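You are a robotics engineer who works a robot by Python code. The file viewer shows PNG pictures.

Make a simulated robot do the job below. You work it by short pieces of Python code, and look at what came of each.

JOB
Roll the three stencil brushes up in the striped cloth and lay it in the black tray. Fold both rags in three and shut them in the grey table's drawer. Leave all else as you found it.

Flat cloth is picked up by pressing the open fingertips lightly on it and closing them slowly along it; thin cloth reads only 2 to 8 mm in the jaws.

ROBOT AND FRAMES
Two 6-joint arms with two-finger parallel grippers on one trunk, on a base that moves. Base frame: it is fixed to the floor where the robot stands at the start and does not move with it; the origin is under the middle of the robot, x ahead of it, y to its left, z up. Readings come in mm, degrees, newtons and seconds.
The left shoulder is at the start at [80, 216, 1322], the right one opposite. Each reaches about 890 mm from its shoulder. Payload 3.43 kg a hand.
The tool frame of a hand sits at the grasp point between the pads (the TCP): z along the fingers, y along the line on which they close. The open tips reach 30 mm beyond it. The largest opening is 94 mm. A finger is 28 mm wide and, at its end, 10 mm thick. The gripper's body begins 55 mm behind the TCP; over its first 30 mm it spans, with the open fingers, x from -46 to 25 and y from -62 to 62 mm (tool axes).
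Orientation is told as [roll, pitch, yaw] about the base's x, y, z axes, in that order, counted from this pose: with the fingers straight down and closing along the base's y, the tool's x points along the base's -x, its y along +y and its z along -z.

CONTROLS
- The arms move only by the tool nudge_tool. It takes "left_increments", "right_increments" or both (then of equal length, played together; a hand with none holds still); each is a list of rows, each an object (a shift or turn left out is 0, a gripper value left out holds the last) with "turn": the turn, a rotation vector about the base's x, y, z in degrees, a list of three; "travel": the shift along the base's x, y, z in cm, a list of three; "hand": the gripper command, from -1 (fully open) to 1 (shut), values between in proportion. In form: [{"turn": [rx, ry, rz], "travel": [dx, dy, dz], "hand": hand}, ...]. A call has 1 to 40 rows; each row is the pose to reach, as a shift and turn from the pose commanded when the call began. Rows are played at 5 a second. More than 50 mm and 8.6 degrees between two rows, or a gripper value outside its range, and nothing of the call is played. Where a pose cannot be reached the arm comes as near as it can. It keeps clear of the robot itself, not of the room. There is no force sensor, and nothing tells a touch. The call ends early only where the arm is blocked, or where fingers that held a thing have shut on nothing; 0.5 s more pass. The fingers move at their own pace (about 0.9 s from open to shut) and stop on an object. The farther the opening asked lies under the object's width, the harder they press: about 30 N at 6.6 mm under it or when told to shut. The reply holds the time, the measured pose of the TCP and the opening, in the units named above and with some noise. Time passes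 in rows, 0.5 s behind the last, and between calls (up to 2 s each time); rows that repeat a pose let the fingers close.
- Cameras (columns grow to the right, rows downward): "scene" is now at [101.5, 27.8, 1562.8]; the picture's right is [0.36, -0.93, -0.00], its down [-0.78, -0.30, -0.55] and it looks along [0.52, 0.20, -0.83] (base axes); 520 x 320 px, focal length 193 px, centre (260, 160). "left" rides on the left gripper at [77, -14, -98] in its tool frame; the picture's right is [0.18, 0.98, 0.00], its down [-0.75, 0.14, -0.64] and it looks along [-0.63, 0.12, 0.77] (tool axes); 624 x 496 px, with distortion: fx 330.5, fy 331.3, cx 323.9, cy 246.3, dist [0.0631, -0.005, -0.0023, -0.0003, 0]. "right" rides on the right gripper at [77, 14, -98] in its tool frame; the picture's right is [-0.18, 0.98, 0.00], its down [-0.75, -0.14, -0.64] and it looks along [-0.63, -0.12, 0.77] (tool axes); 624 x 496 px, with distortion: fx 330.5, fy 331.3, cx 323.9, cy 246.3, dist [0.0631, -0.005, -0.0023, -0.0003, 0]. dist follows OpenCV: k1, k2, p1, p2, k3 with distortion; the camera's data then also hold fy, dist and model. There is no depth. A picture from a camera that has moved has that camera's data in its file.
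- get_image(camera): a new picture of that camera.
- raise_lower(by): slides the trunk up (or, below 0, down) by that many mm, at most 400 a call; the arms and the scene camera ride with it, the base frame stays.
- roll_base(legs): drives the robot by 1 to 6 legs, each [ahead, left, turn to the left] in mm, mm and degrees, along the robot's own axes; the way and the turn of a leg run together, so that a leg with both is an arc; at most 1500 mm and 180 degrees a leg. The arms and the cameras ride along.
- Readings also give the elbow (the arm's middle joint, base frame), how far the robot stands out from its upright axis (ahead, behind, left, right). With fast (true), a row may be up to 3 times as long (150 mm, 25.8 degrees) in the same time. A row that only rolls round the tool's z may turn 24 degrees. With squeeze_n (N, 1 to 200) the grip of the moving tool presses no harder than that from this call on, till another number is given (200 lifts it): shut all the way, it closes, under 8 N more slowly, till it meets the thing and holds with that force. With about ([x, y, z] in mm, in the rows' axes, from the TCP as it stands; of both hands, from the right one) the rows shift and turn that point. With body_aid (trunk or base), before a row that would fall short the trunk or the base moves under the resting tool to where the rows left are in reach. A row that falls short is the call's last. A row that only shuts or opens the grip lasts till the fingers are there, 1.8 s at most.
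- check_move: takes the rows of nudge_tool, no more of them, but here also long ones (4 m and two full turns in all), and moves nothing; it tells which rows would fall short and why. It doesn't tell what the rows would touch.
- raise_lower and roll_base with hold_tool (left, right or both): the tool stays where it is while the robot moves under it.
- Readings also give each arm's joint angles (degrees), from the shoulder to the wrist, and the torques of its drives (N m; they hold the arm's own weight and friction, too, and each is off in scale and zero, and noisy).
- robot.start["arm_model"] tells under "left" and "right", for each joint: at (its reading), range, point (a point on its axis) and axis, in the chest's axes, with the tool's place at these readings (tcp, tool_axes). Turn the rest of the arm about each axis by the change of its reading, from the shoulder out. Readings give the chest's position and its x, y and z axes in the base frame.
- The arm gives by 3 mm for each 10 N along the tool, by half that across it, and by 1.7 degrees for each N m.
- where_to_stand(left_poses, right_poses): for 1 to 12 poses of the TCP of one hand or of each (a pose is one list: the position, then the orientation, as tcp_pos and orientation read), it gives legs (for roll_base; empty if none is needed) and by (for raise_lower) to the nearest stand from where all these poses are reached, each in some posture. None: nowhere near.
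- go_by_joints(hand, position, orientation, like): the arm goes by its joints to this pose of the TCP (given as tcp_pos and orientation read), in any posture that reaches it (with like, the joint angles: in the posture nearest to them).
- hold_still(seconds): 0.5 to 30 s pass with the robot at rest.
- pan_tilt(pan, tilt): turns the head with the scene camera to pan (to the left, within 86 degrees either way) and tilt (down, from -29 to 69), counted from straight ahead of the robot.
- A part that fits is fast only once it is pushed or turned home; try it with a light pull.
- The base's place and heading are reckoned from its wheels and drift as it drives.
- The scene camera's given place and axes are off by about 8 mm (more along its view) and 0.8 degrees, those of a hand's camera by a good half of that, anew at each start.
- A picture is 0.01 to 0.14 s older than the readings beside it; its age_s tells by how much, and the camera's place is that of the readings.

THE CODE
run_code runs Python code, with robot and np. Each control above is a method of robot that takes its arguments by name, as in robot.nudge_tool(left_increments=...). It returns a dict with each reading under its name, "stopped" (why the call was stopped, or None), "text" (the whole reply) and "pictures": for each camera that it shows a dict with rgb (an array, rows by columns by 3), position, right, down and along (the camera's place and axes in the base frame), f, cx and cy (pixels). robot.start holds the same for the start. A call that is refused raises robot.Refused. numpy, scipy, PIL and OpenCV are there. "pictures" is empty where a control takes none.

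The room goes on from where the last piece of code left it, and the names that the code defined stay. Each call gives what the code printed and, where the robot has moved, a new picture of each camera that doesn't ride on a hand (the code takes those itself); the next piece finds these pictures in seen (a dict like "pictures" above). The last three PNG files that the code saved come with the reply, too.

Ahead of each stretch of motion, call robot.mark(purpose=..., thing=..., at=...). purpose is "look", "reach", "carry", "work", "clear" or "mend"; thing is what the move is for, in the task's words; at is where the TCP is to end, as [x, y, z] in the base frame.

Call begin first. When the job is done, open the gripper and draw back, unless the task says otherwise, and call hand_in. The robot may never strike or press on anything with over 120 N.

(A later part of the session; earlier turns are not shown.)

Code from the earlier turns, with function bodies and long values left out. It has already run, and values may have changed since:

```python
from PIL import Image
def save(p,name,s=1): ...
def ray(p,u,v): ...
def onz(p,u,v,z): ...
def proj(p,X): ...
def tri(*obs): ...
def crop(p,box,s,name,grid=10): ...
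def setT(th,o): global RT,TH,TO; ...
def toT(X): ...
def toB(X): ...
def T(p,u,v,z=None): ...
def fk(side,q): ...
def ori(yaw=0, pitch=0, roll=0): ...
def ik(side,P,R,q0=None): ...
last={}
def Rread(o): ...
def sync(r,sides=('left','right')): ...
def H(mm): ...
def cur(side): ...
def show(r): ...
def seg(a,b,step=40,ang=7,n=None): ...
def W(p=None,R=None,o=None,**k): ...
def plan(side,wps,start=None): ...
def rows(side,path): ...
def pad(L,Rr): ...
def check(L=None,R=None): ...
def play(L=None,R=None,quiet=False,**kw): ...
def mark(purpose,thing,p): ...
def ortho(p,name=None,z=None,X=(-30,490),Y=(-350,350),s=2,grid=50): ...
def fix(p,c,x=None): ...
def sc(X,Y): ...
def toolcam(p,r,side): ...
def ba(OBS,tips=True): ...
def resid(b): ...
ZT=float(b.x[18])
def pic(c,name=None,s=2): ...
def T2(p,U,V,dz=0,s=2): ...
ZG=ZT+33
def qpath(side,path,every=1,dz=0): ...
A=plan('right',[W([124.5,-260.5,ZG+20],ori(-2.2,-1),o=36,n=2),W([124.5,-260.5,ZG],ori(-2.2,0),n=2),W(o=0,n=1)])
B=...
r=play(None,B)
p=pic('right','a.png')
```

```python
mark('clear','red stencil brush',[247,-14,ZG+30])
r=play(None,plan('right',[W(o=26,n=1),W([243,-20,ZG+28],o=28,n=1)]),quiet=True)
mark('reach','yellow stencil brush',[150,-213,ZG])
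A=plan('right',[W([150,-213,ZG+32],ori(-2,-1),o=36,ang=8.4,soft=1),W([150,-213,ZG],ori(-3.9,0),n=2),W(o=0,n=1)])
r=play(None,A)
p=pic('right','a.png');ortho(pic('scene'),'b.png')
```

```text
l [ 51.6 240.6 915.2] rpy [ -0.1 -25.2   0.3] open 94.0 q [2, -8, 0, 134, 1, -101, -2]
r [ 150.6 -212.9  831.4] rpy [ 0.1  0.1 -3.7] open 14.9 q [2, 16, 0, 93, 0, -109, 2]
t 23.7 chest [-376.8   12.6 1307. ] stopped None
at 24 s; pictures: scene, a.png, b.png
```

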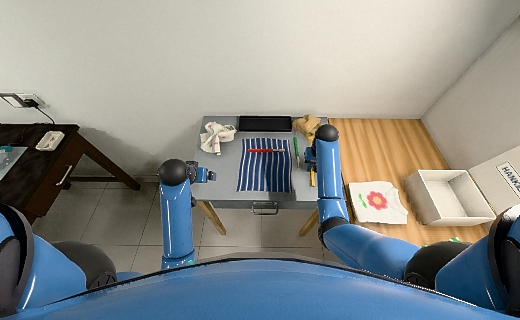

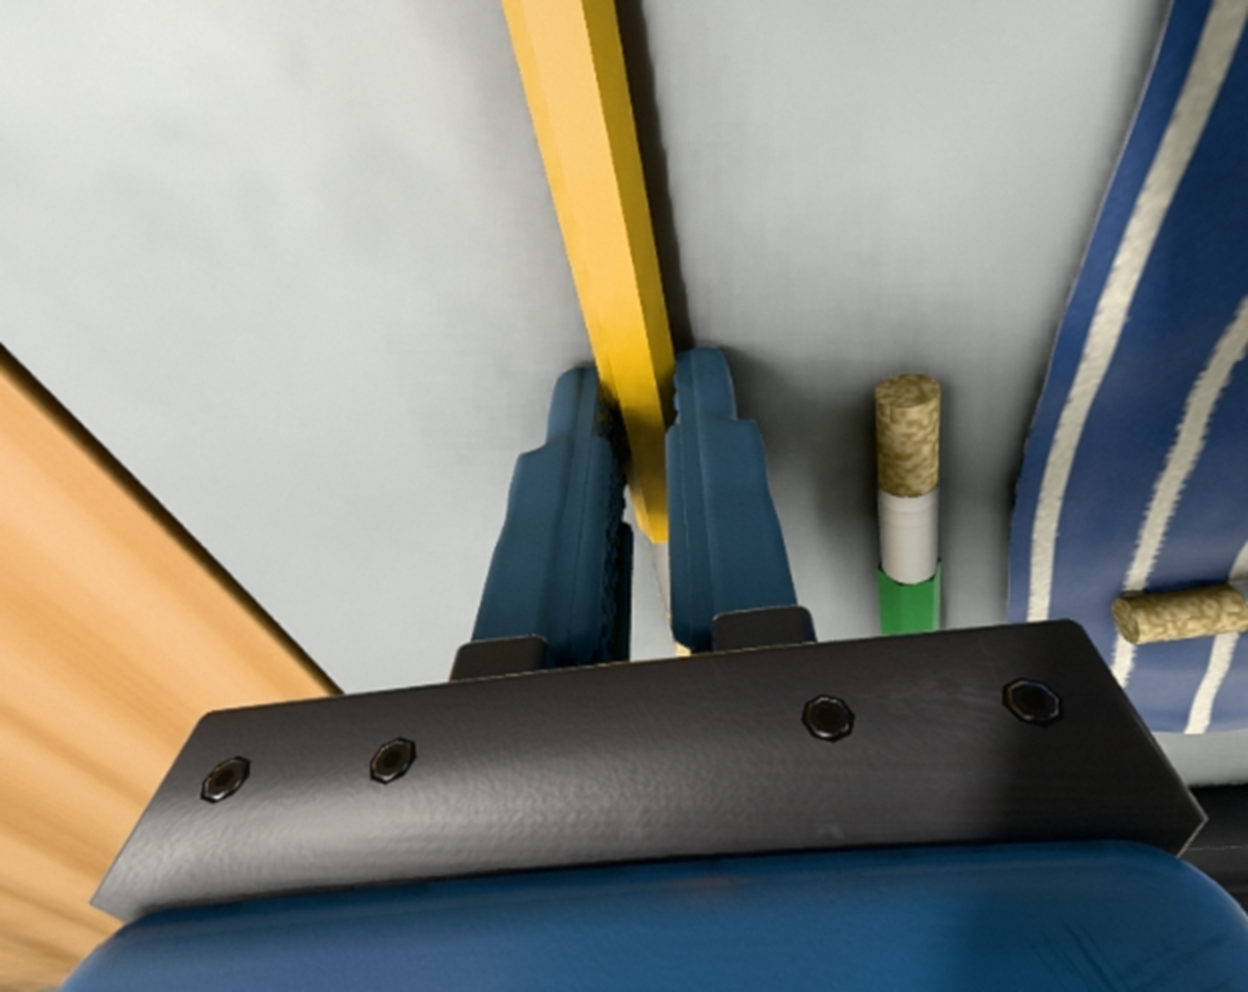

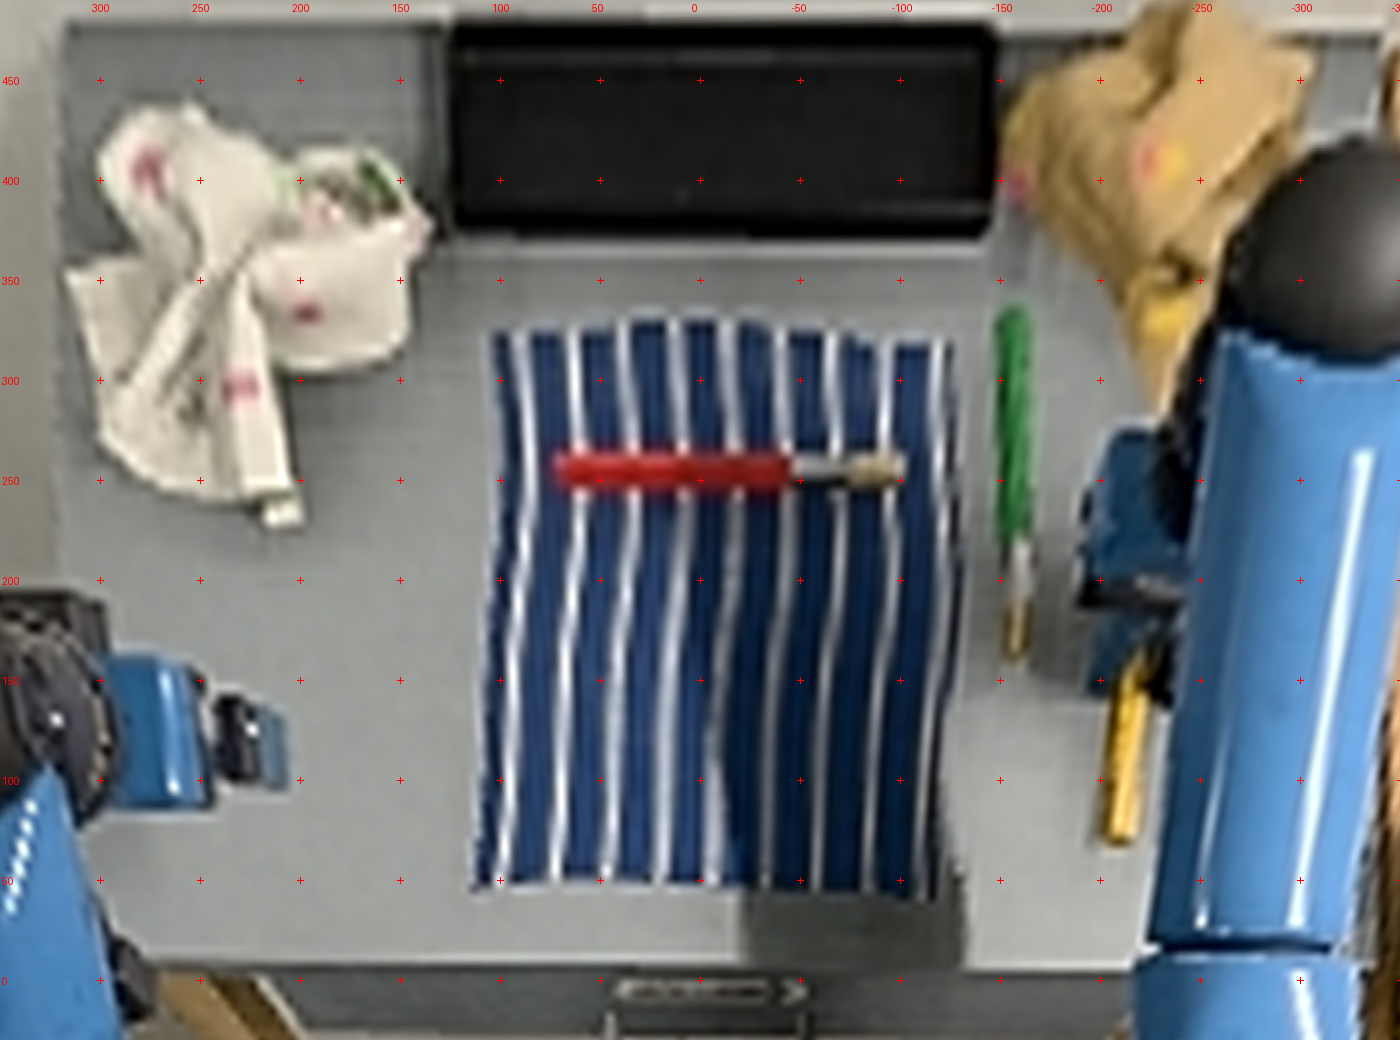

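```python
mark('carry','yellow stencil brush',[230.5,-14,ZG+14.5])
B=plan('right',[W([156,-205,ZG+35],ori(3,-1),n=2,soft=1),W([228,-14,ZG+36],ori(88,0),ang=8.3,soft=1),W([230.5,-14,ZG+14.5],ori(90,0),n=2)])
r=play(None,B)
p=pic('right','a.png')
```

```text
l [ 51.6 240.6 915.2] rpy [ -0.1 -25.2   0.3] open 94.0 q [2, -8, 0, 134, 1, -101, -2]
r [230.4 -13.8 845.2] rpy [-0.3 -0.1 90. ] open 14.9 q [-19, 35, 0, 65, 0, -100, -70]
t 27.2 chest [-376.8   12.9 1307. ] stopped None
at 27 s; pictures: scene, a.png
```

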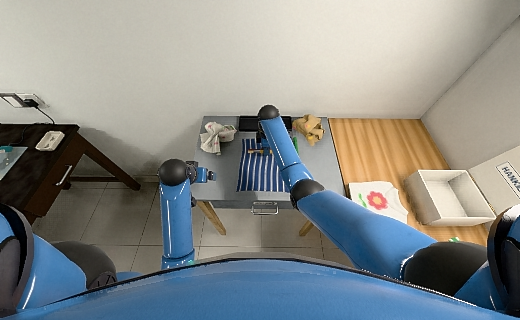

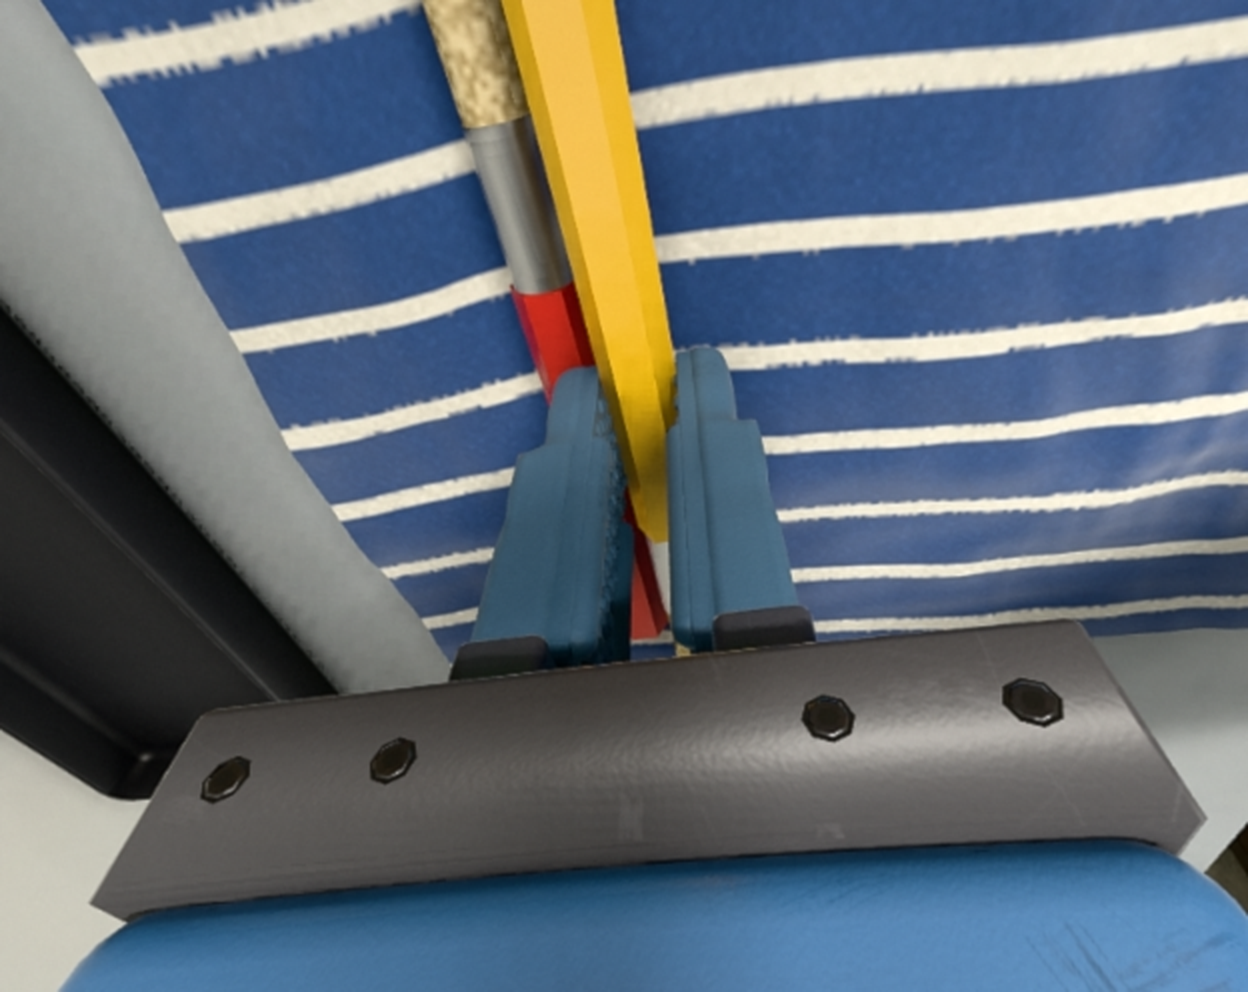

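```python
mark('clear','yellow stencil brush',[231,-20,ZG+36])
r=play(None,plan('right',[W(o=24,n=1),W([231,-20,ZG+36],o=28,n=1)]),quiet=True)
p=pic('right','a.png');r5=p
mark('reach','green stencil brush',[239,-158,ZG])
A=plan('right',[W([236,-157,ZG+32],ori(1,0),o=32,ang=8.4,soft=1),W([239,-158,ZG],ori(0,0),n=2),W(o=0,n=1)])
r=play(None,A)
p=pic('right','b.png');ortho(r5,'c.png',z=ZT+9,X=(130,400),Y=(-170,150),s=3)
```

```text
l [ 51.6 240.6 915.2] rpy [ -0.1 -25.2   0.3] open 94.0 q [2, -8, 0, 134, 1, -101, -2]
r [ 238.9 -157.9  831.1] rpy [-0.2 -0.2  0.1] open 14.9 q [-4, 31, 0, 70, 0, -100, 5]
t 33.3 chest [-376.8   12.7 1307. ] stopped None
at 33 s; pictures: scene, a.png, b.png, c.png
```

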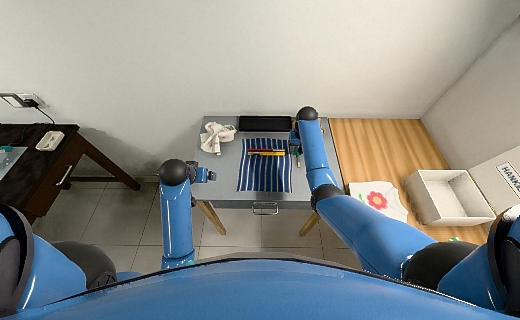

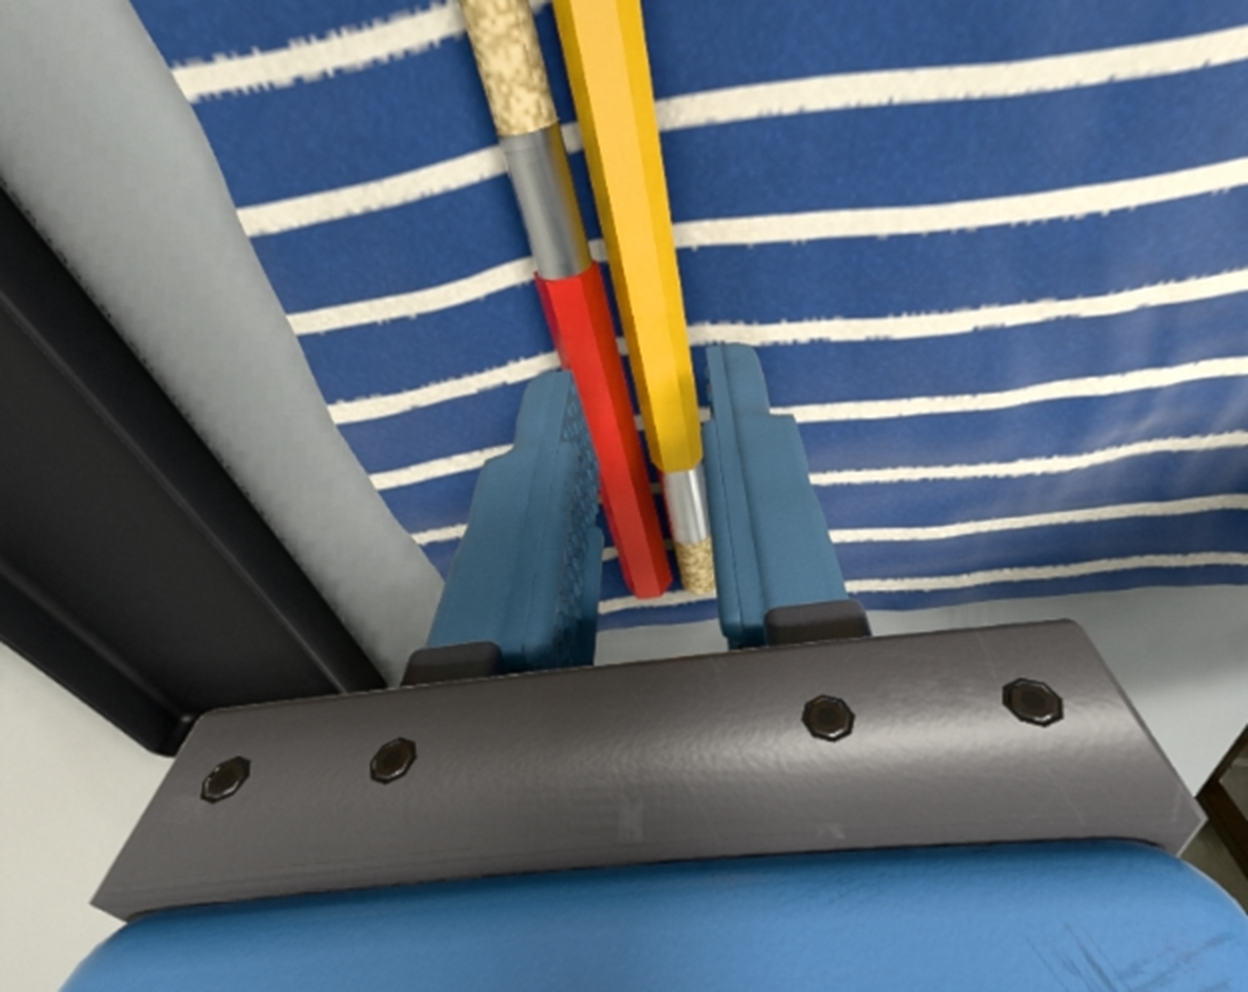

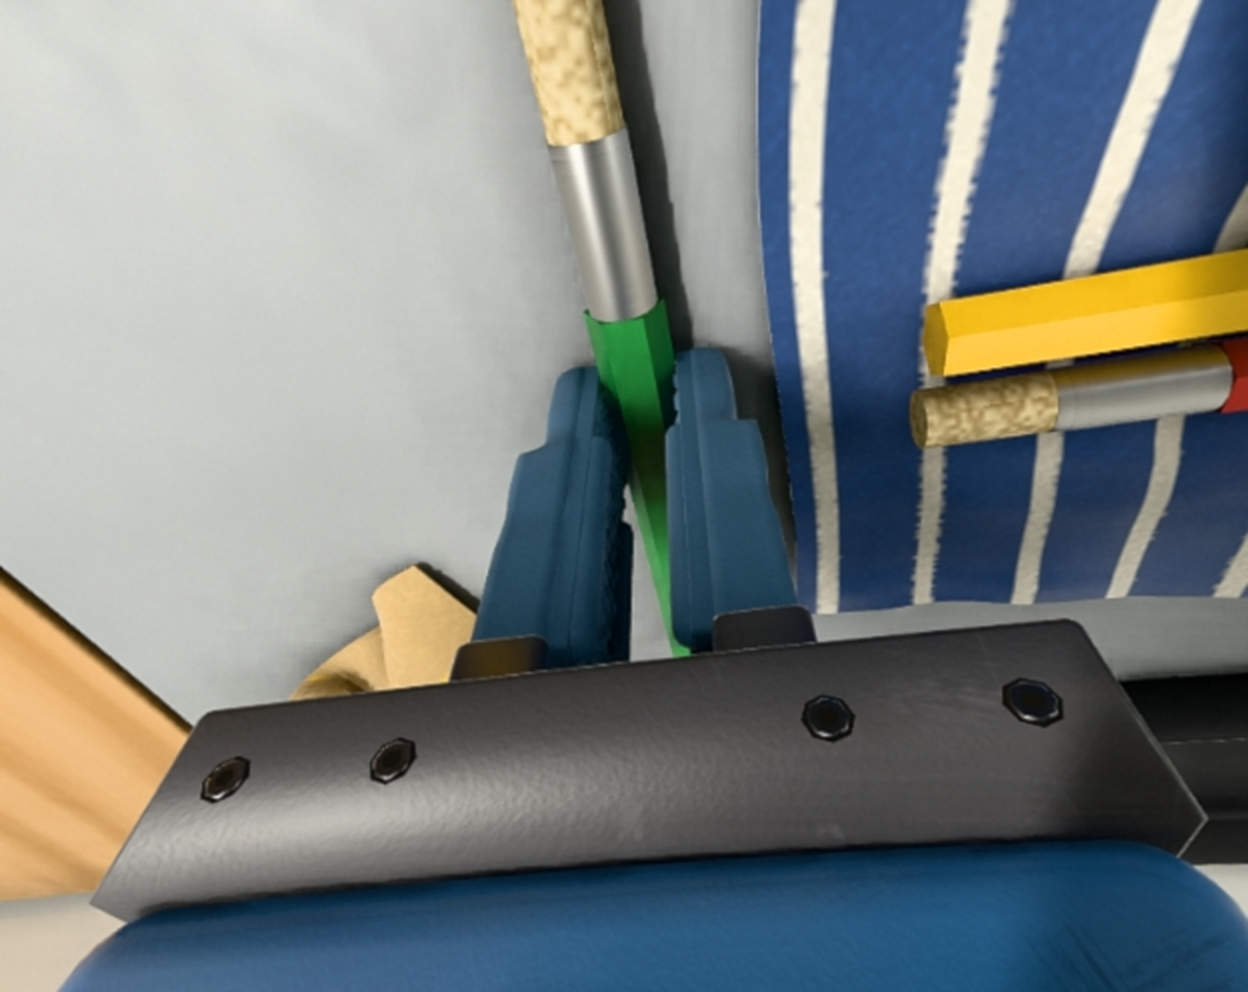

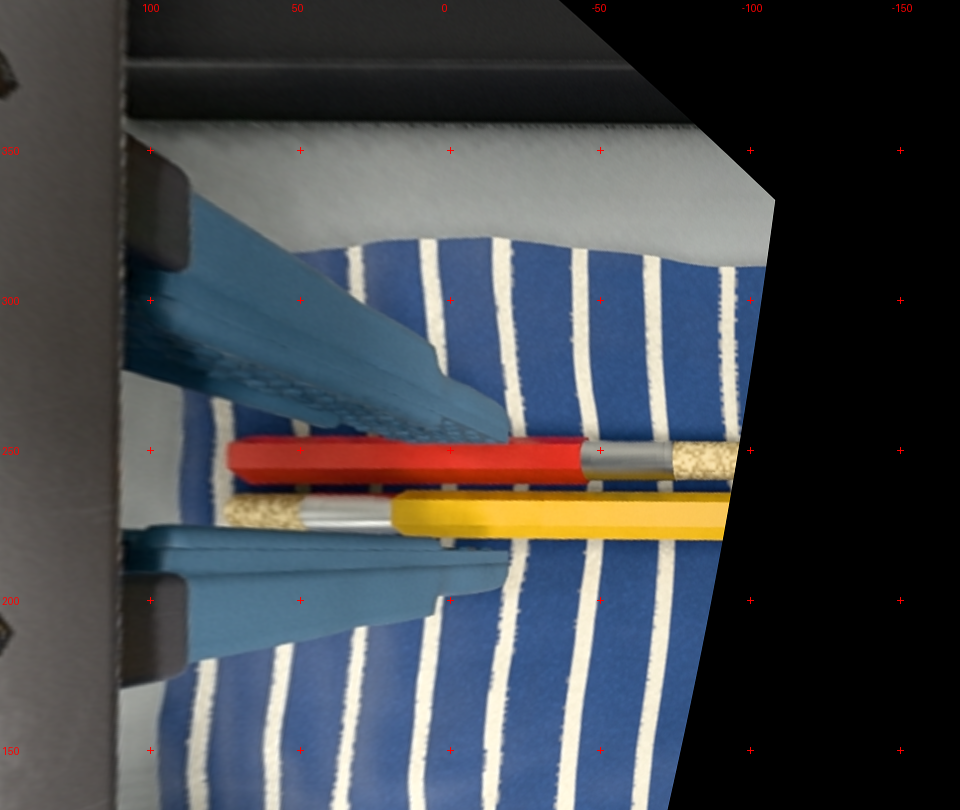

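```python
mark('carry','green stencil brush',[237.5,-16,ZG+15])
B=plan('right',[W([236,-152,ZG+38],ori(3,0),n=2,soft=1),W([237.5,-16,ZG+38],ori(88,0),ang=8.3,soft=1),W([237.5,-16,ZG+15.3],ori(90,0),n=3)])
r=play(None,B,quiet=True)
mark('clear','green stencil brush',[240,-45,ZG+50])
r=play(None,plan('right',[W(o=23,n=1),W([238,-20,ZG+36],o=28,n=1),W([250,-50,ZG+50],o=40,n=1)]))
p=pic('right','a.png');r6=p;ortho(pic('scene'),'b.png')
```

```text
l [ 51.5 241.  915.2] rpy [ -0.2 -25.2   0.3] open 94.0 q [2, -8, 0, 134, 1, -101, -2]
r [250.4 -49.1 881.4] rpy [ 0.1 -0.1 90.2] open 40.0 q [-15, 38, 0, 67, 0, -105, -74]
t 38.5 chest [-377.    13.4 1307. ] stopped None
at 38 s; pictures: scene, a.png, b.png
```

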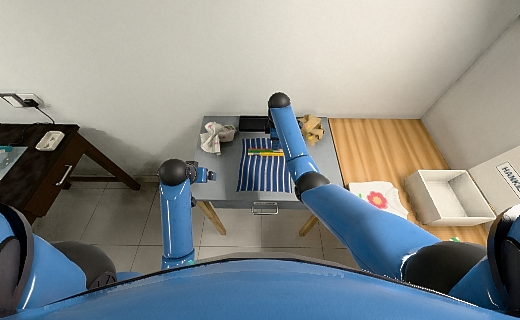

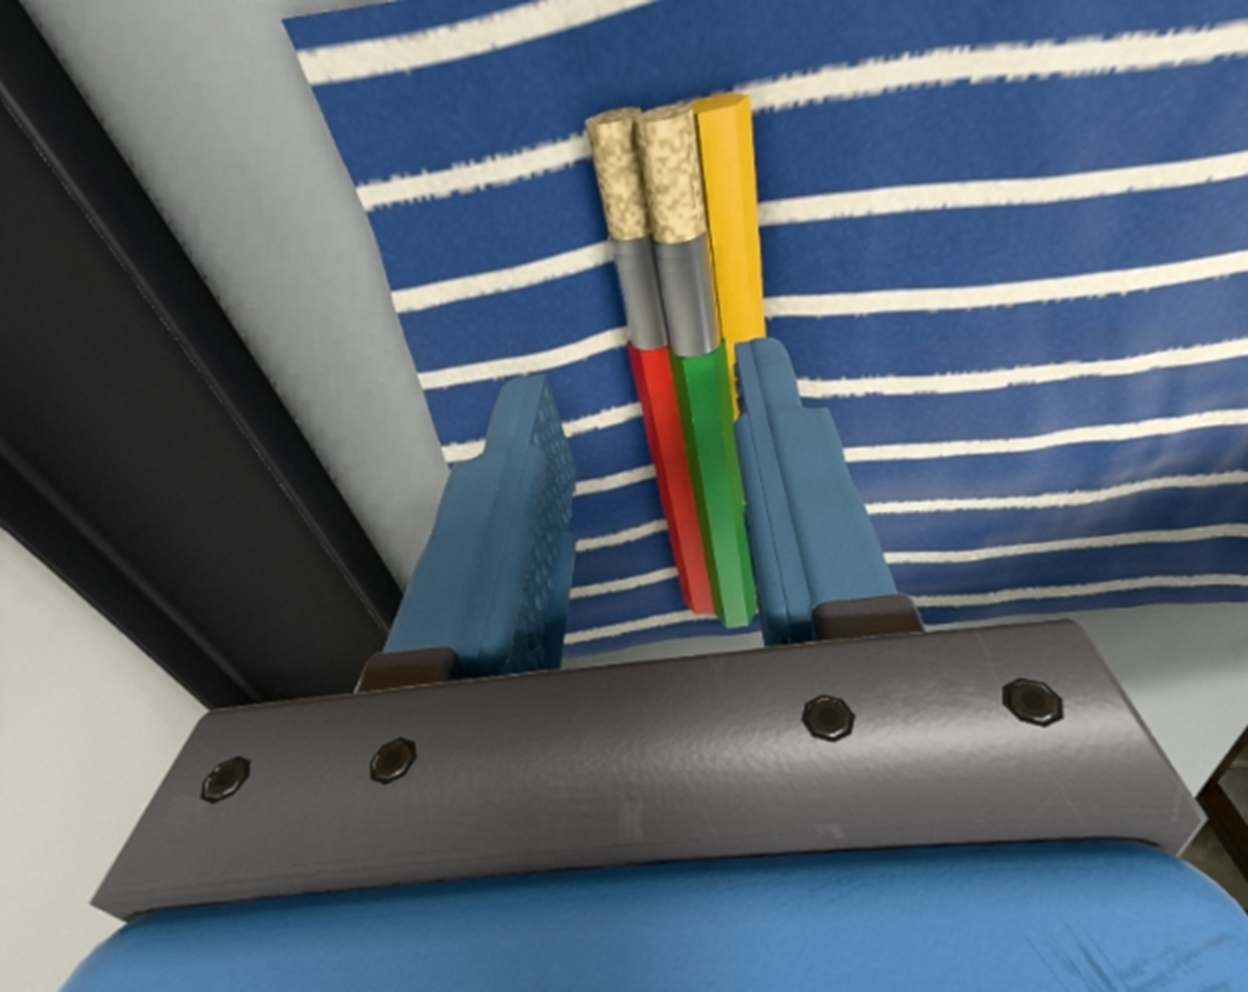

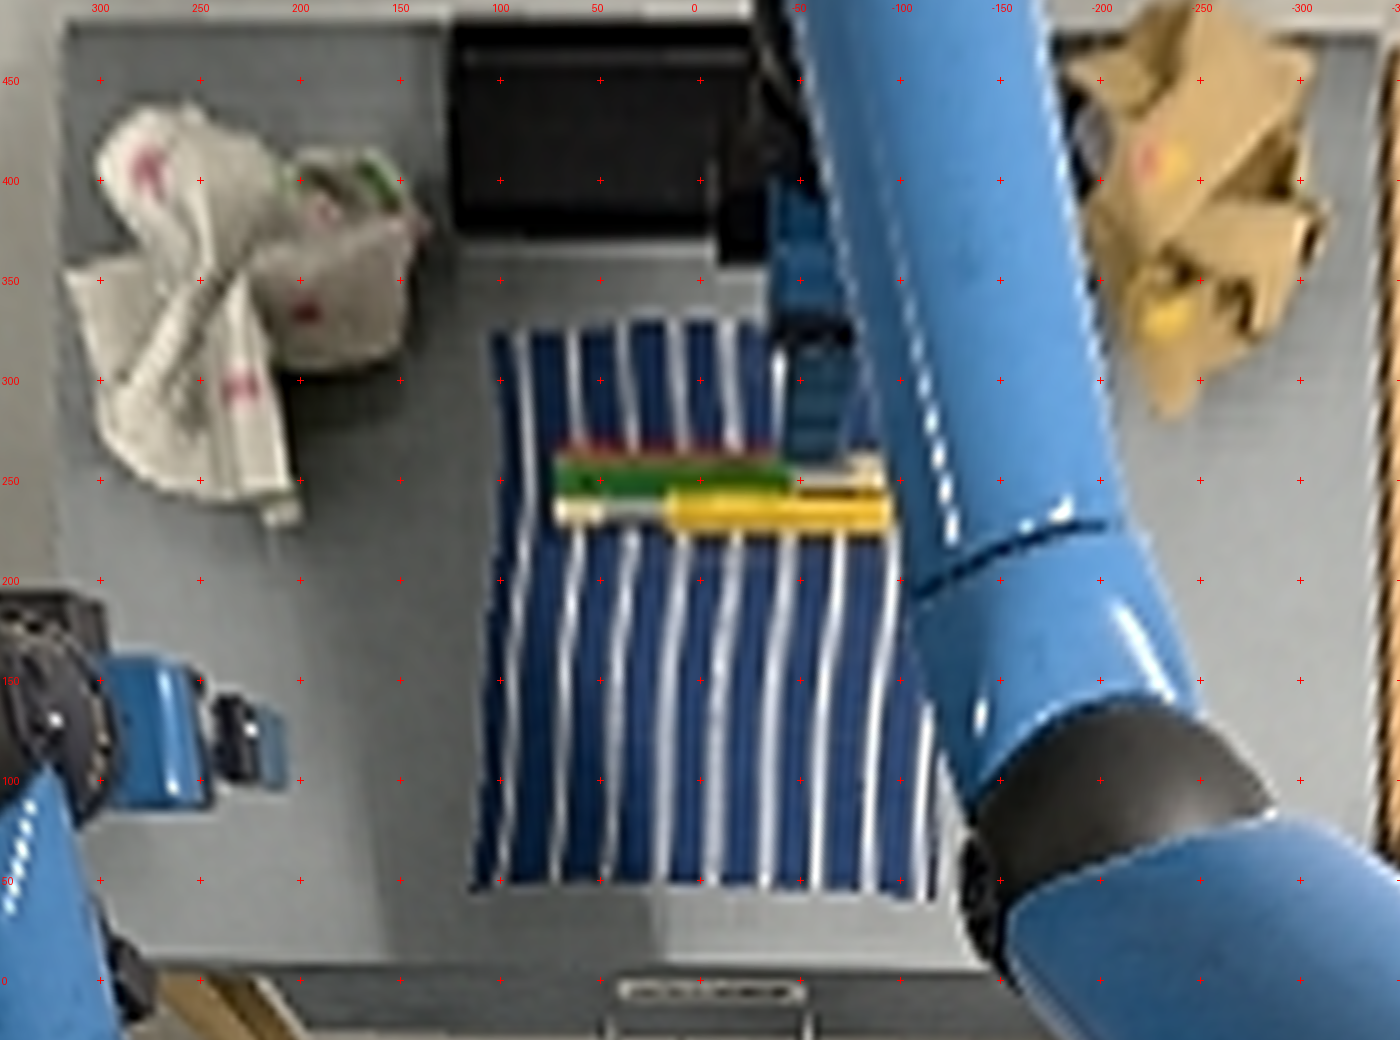

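```python
YR,YL=-80,54
Lp=plan('left',[W([306,YL,882],ori(-90,0),o=28,ang=8.3)])
Rp=plan('right',[W([303,YR,882],ori(90,0),o=28,n=3)])
qpath('left',Lp,4);qpath('right',Rp,2)
r=check(Lp,Rp)
if 'every row' in r['text']:
    mark('reach','striped cloth',[303,YR,842])
    play(Lp,Rp,quiet=True)
    r=robot.raise_lower(by=-40);sync(r);show(r)
    print(r['left_joint torques'],r['right_joint torques'])
    pl=pic('left','a.png');pr=pic('right','b.png')
    a=ortho(pl,None,z=ZT+1.5,X=(200,400),Y=(-170,150),s=3);b_=ortho(pr,None,z=ZT+1.5,X=(200,400),Y=(-170,150),s=3)
    Image.fromarray(np.vstack([np.array(a),np.array(b_)])).save('c.png')
```

```text
0 [ 72.7 225.  913. ] [0, -4, 0, 130, 2, -103, -7] 0.0
4 [157.5 162.8 901.7] [-7, 13, 0, 109, 3, -107, -30] 0.0
8 [242.4 100.6 890.5] [-13, 32, 0, 79, 3, -104, -55] 0.0
11 [306.  54. 882.] [-17, 53, 0, 38, 0, -91, -74] 0.0
0 [267.7 -60.  881.6] [-14, 40, 0, 62, 0, -102, -76] 0.0
2 [303. -80. 882.] [-11, 47, 0, 49, 0, -96, -78] 0.0
every row is in reach
l [304.6  54.6 842. ] rpy [ -0.1  -0.2 -90. ] open 27.5 q [-16, 52, 0, 40, 0, -92, -74]
r [302.5 -80.2 842.9] rpy [-0.2 -0.1 90.2] open 27.8 q [-11, 47, 0, 50, 0, -97, -79]
t 42.8 chest [-377.4   12.8 1266.4] stopped None
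[-0.17, 20.65, -0.08, 8.06, -0.06, 0.08, 0.01] [-1.19, 22.28, 0.49, 7.23, 0.04, 0.1, 0.18]
at 43 s; pictures: scene, a.png, b.png, c.png
```

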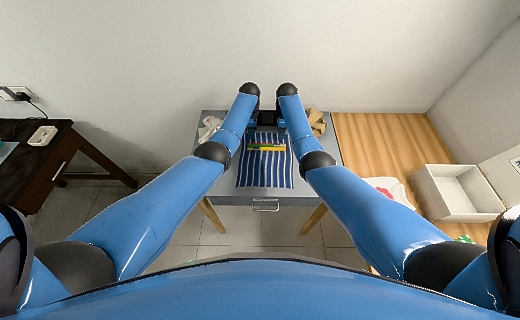

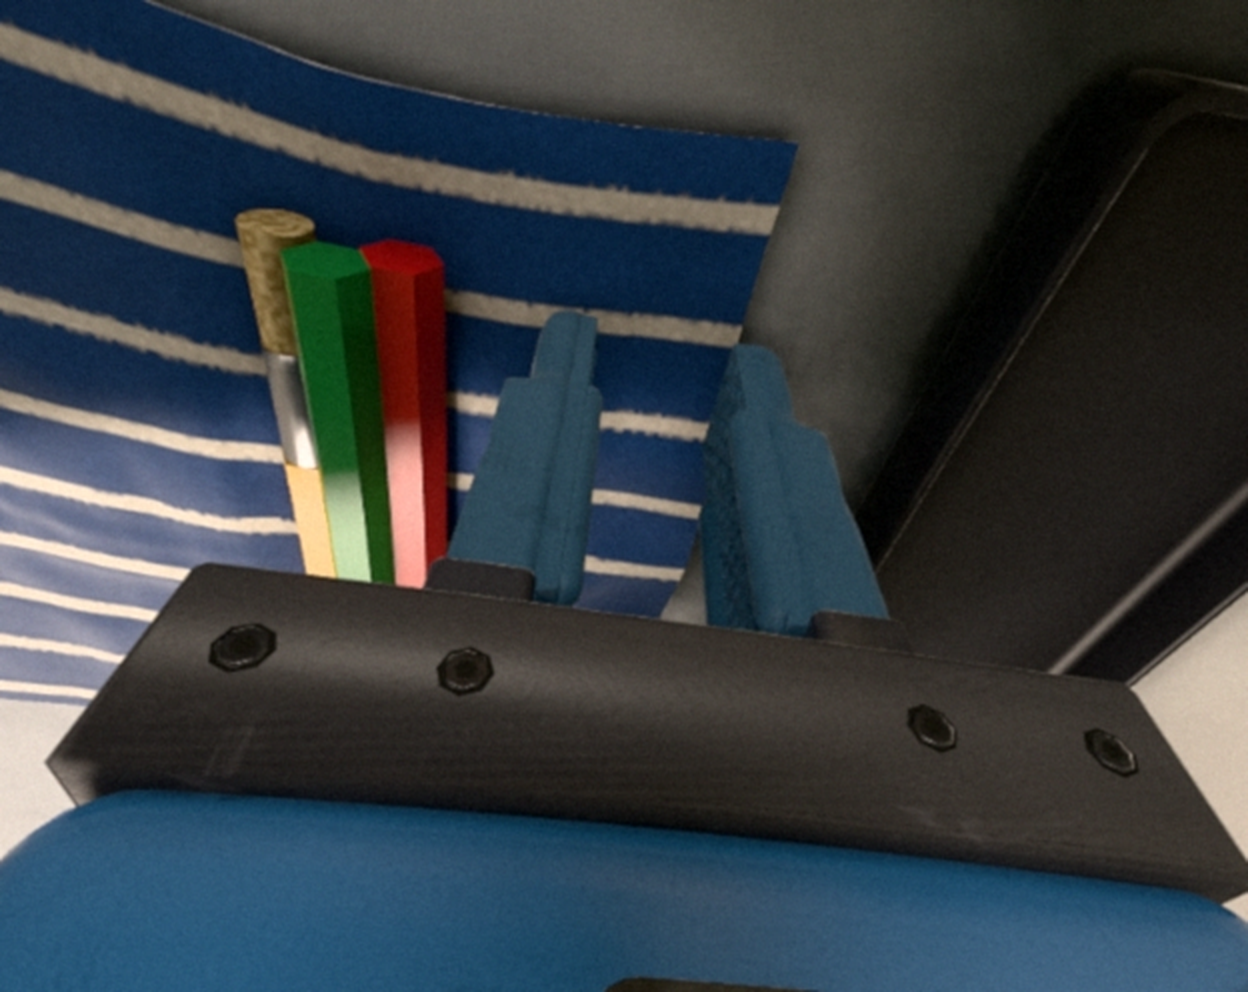

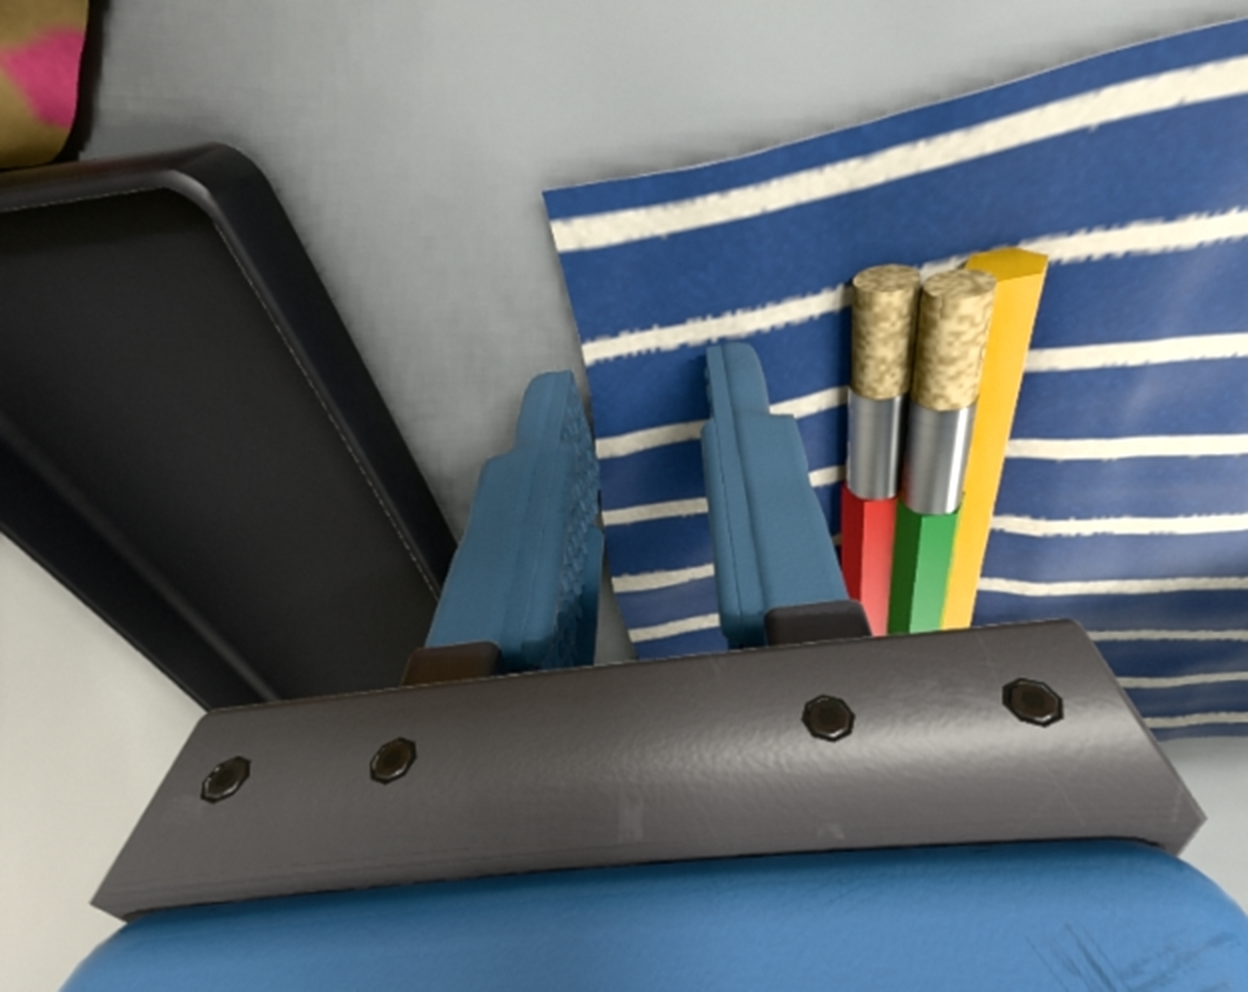

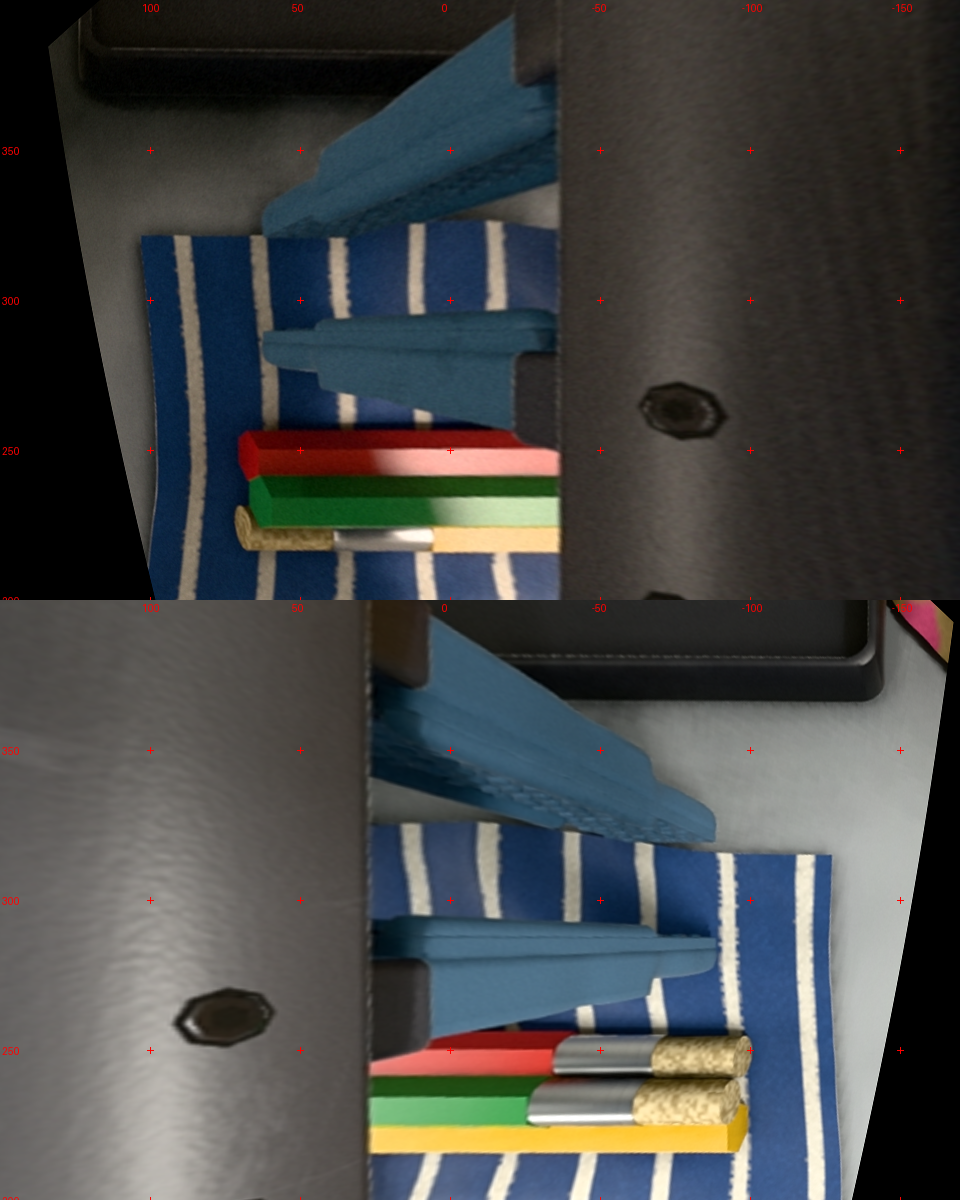

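```python
mark('reach','striped cloth',[300,YR,828])
r=play(plan('left',[W([304,YL,832],ori(-90),n=1),W([304,YL,828],n=1)]),plan('right',[W([300,YR,832],ori(90),n=1),W([300,YR,828],n=1)]))
print(r['left_joint torques'],r['right_joint torques'])
pl=pic('left','a.png');pr=pic('right','b.png')
```

```text
l [304.4  53.3 831.8] rpy [  0.2   0.3 -90. ] open 27.5 q [-17, 53, 0, 36, 0, -89, -74]
r [300.3 -80.2 831.2] rpy [-0.2 -0.1 89.8] open 27.8 q [-11, 47, 0, 48, 0, -94, -78]
t 43.5 chest [-379.2   12.8 1266.8] stopped None
[-0.91, 16.82, -0.06, 6.32, 0.29, 0.18, 0.06] [-1.88, 18.79, 0.48, 5.57, 0.17, 0.07, 0.15]
at 43 s; pictures: scene, a.png, b.png
```

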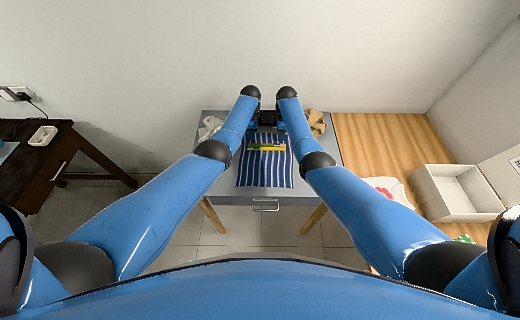

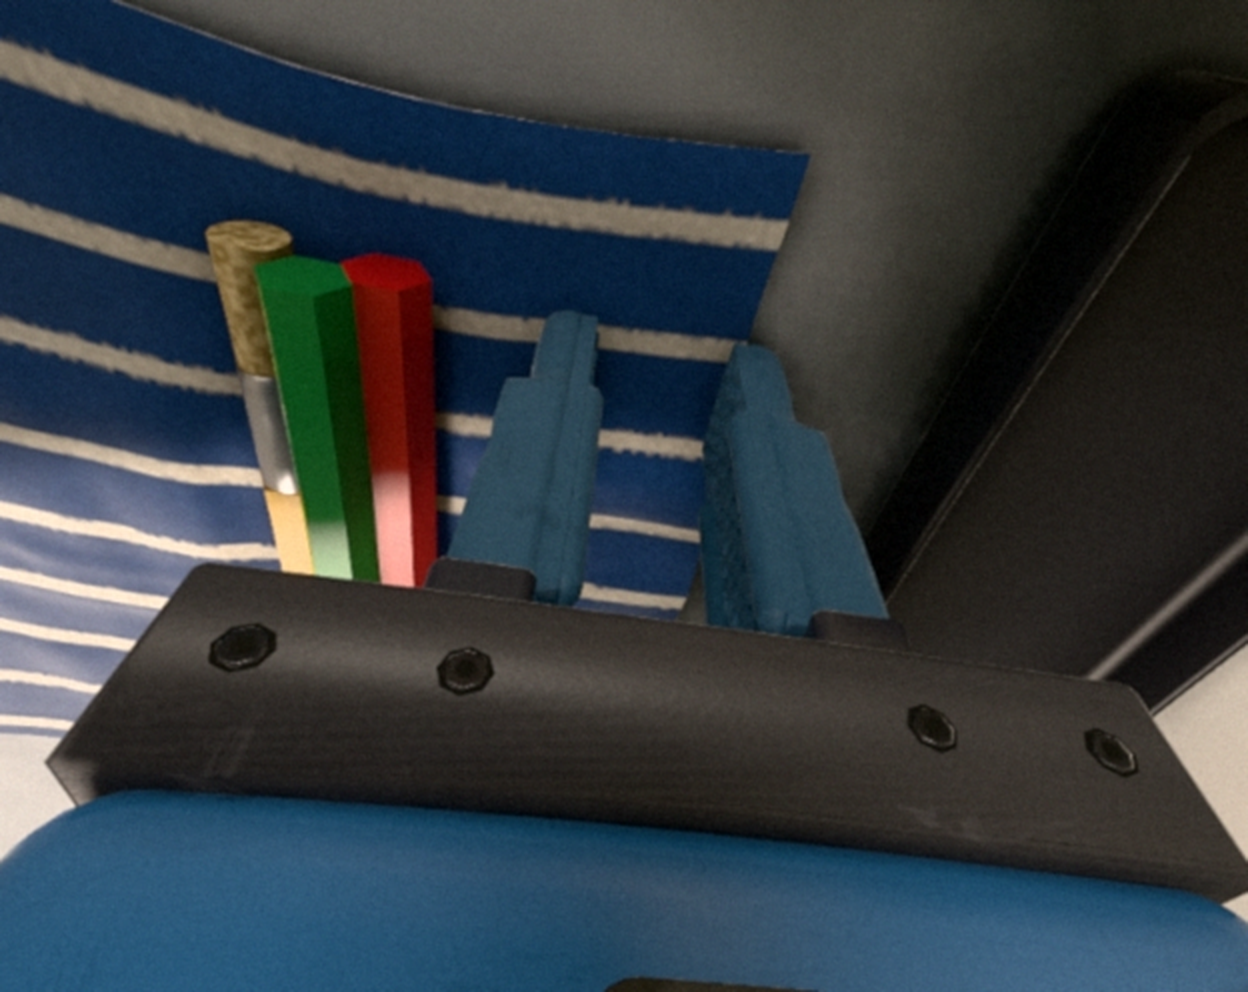

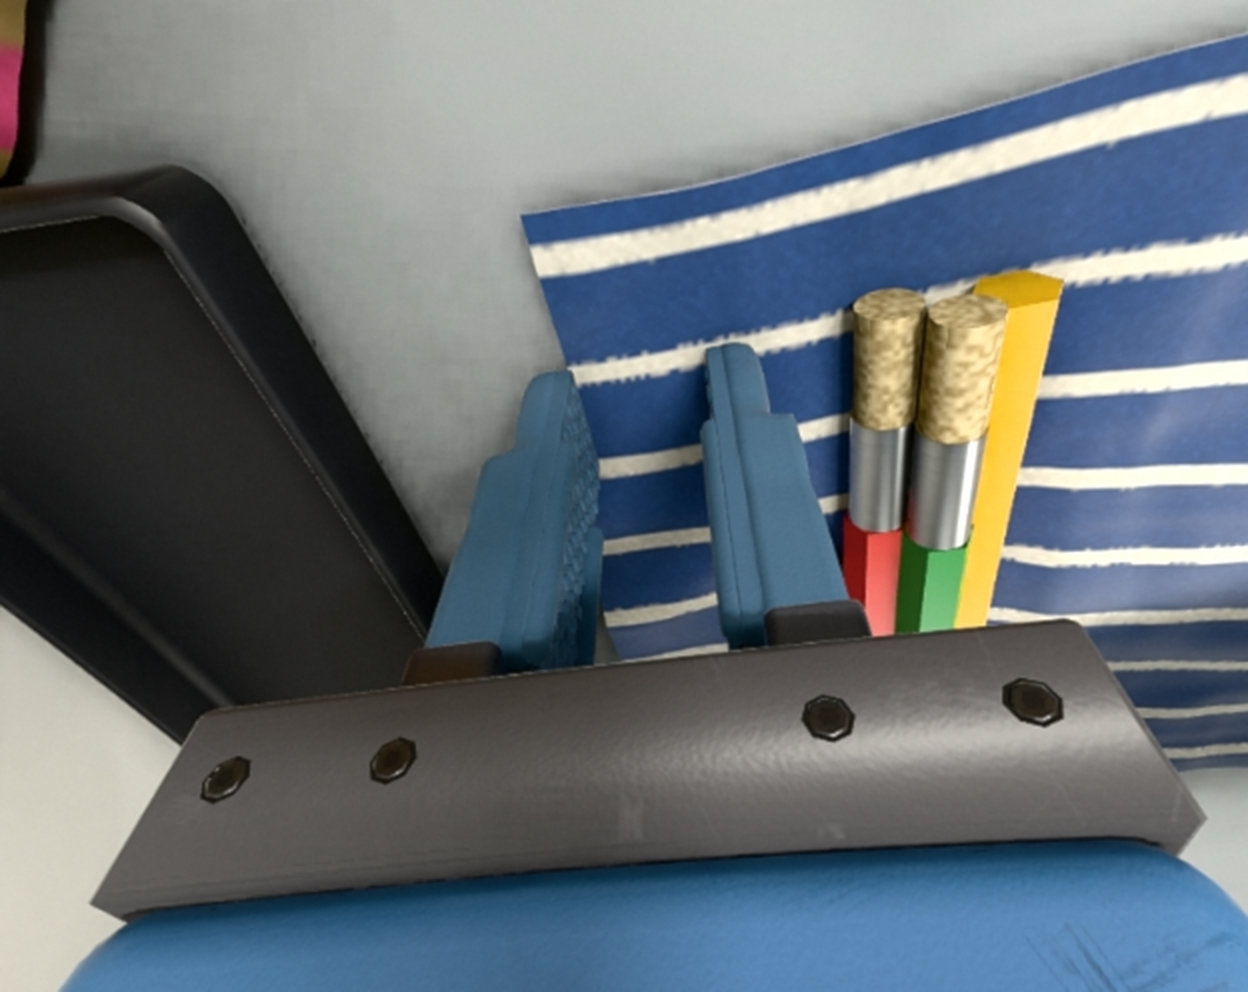

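```python
mark('work','striped cloth',[288,YR,828])
def pinch(side,dxy,o0):
    p,R=cur(side);d=np.array([dxy[0],dxy[1],0.]);n=int(np.ceil(o0/7))
    w=[W(p+d*max(0,k-0.7)/n,o=o0*(1-k/n),n=1) for k in range(1,n+1)]+[W(p+d,o=0,n=1),W(n=1)]
    return plan(side,w)
r=play(pinch('left',(-12,0),28),pinch('right',(-12,0),28),squeeze_n=25)
print(r['left_joint torques'],r['right_joint torques'])
pl=pic('left','a.png');pr=pic('right','b.png')
```

```text
l [293.4  53.5 831.8] rpy [  0.7   0.  -89.9] open 2.2 q [-17, 49, 0, 45, 0, -93, -73]
r [289.7 -79.4 831.3] rpy [-0.3  0.1 89.9] open 2.2 q [-12, 44, 0, 53, 0, -97, -78]
t 45.2 chest [-378.2   12.7 1266.5] stopped None
[0.14, 16.09, -0.11, 5.37, 0.11, -0.39, -0.01] [-1.46, 16.77, 0.26, 4.5, 0.06, -0.52, 0.16]
at 45 s; pictures: scene, a.png, b.png
```

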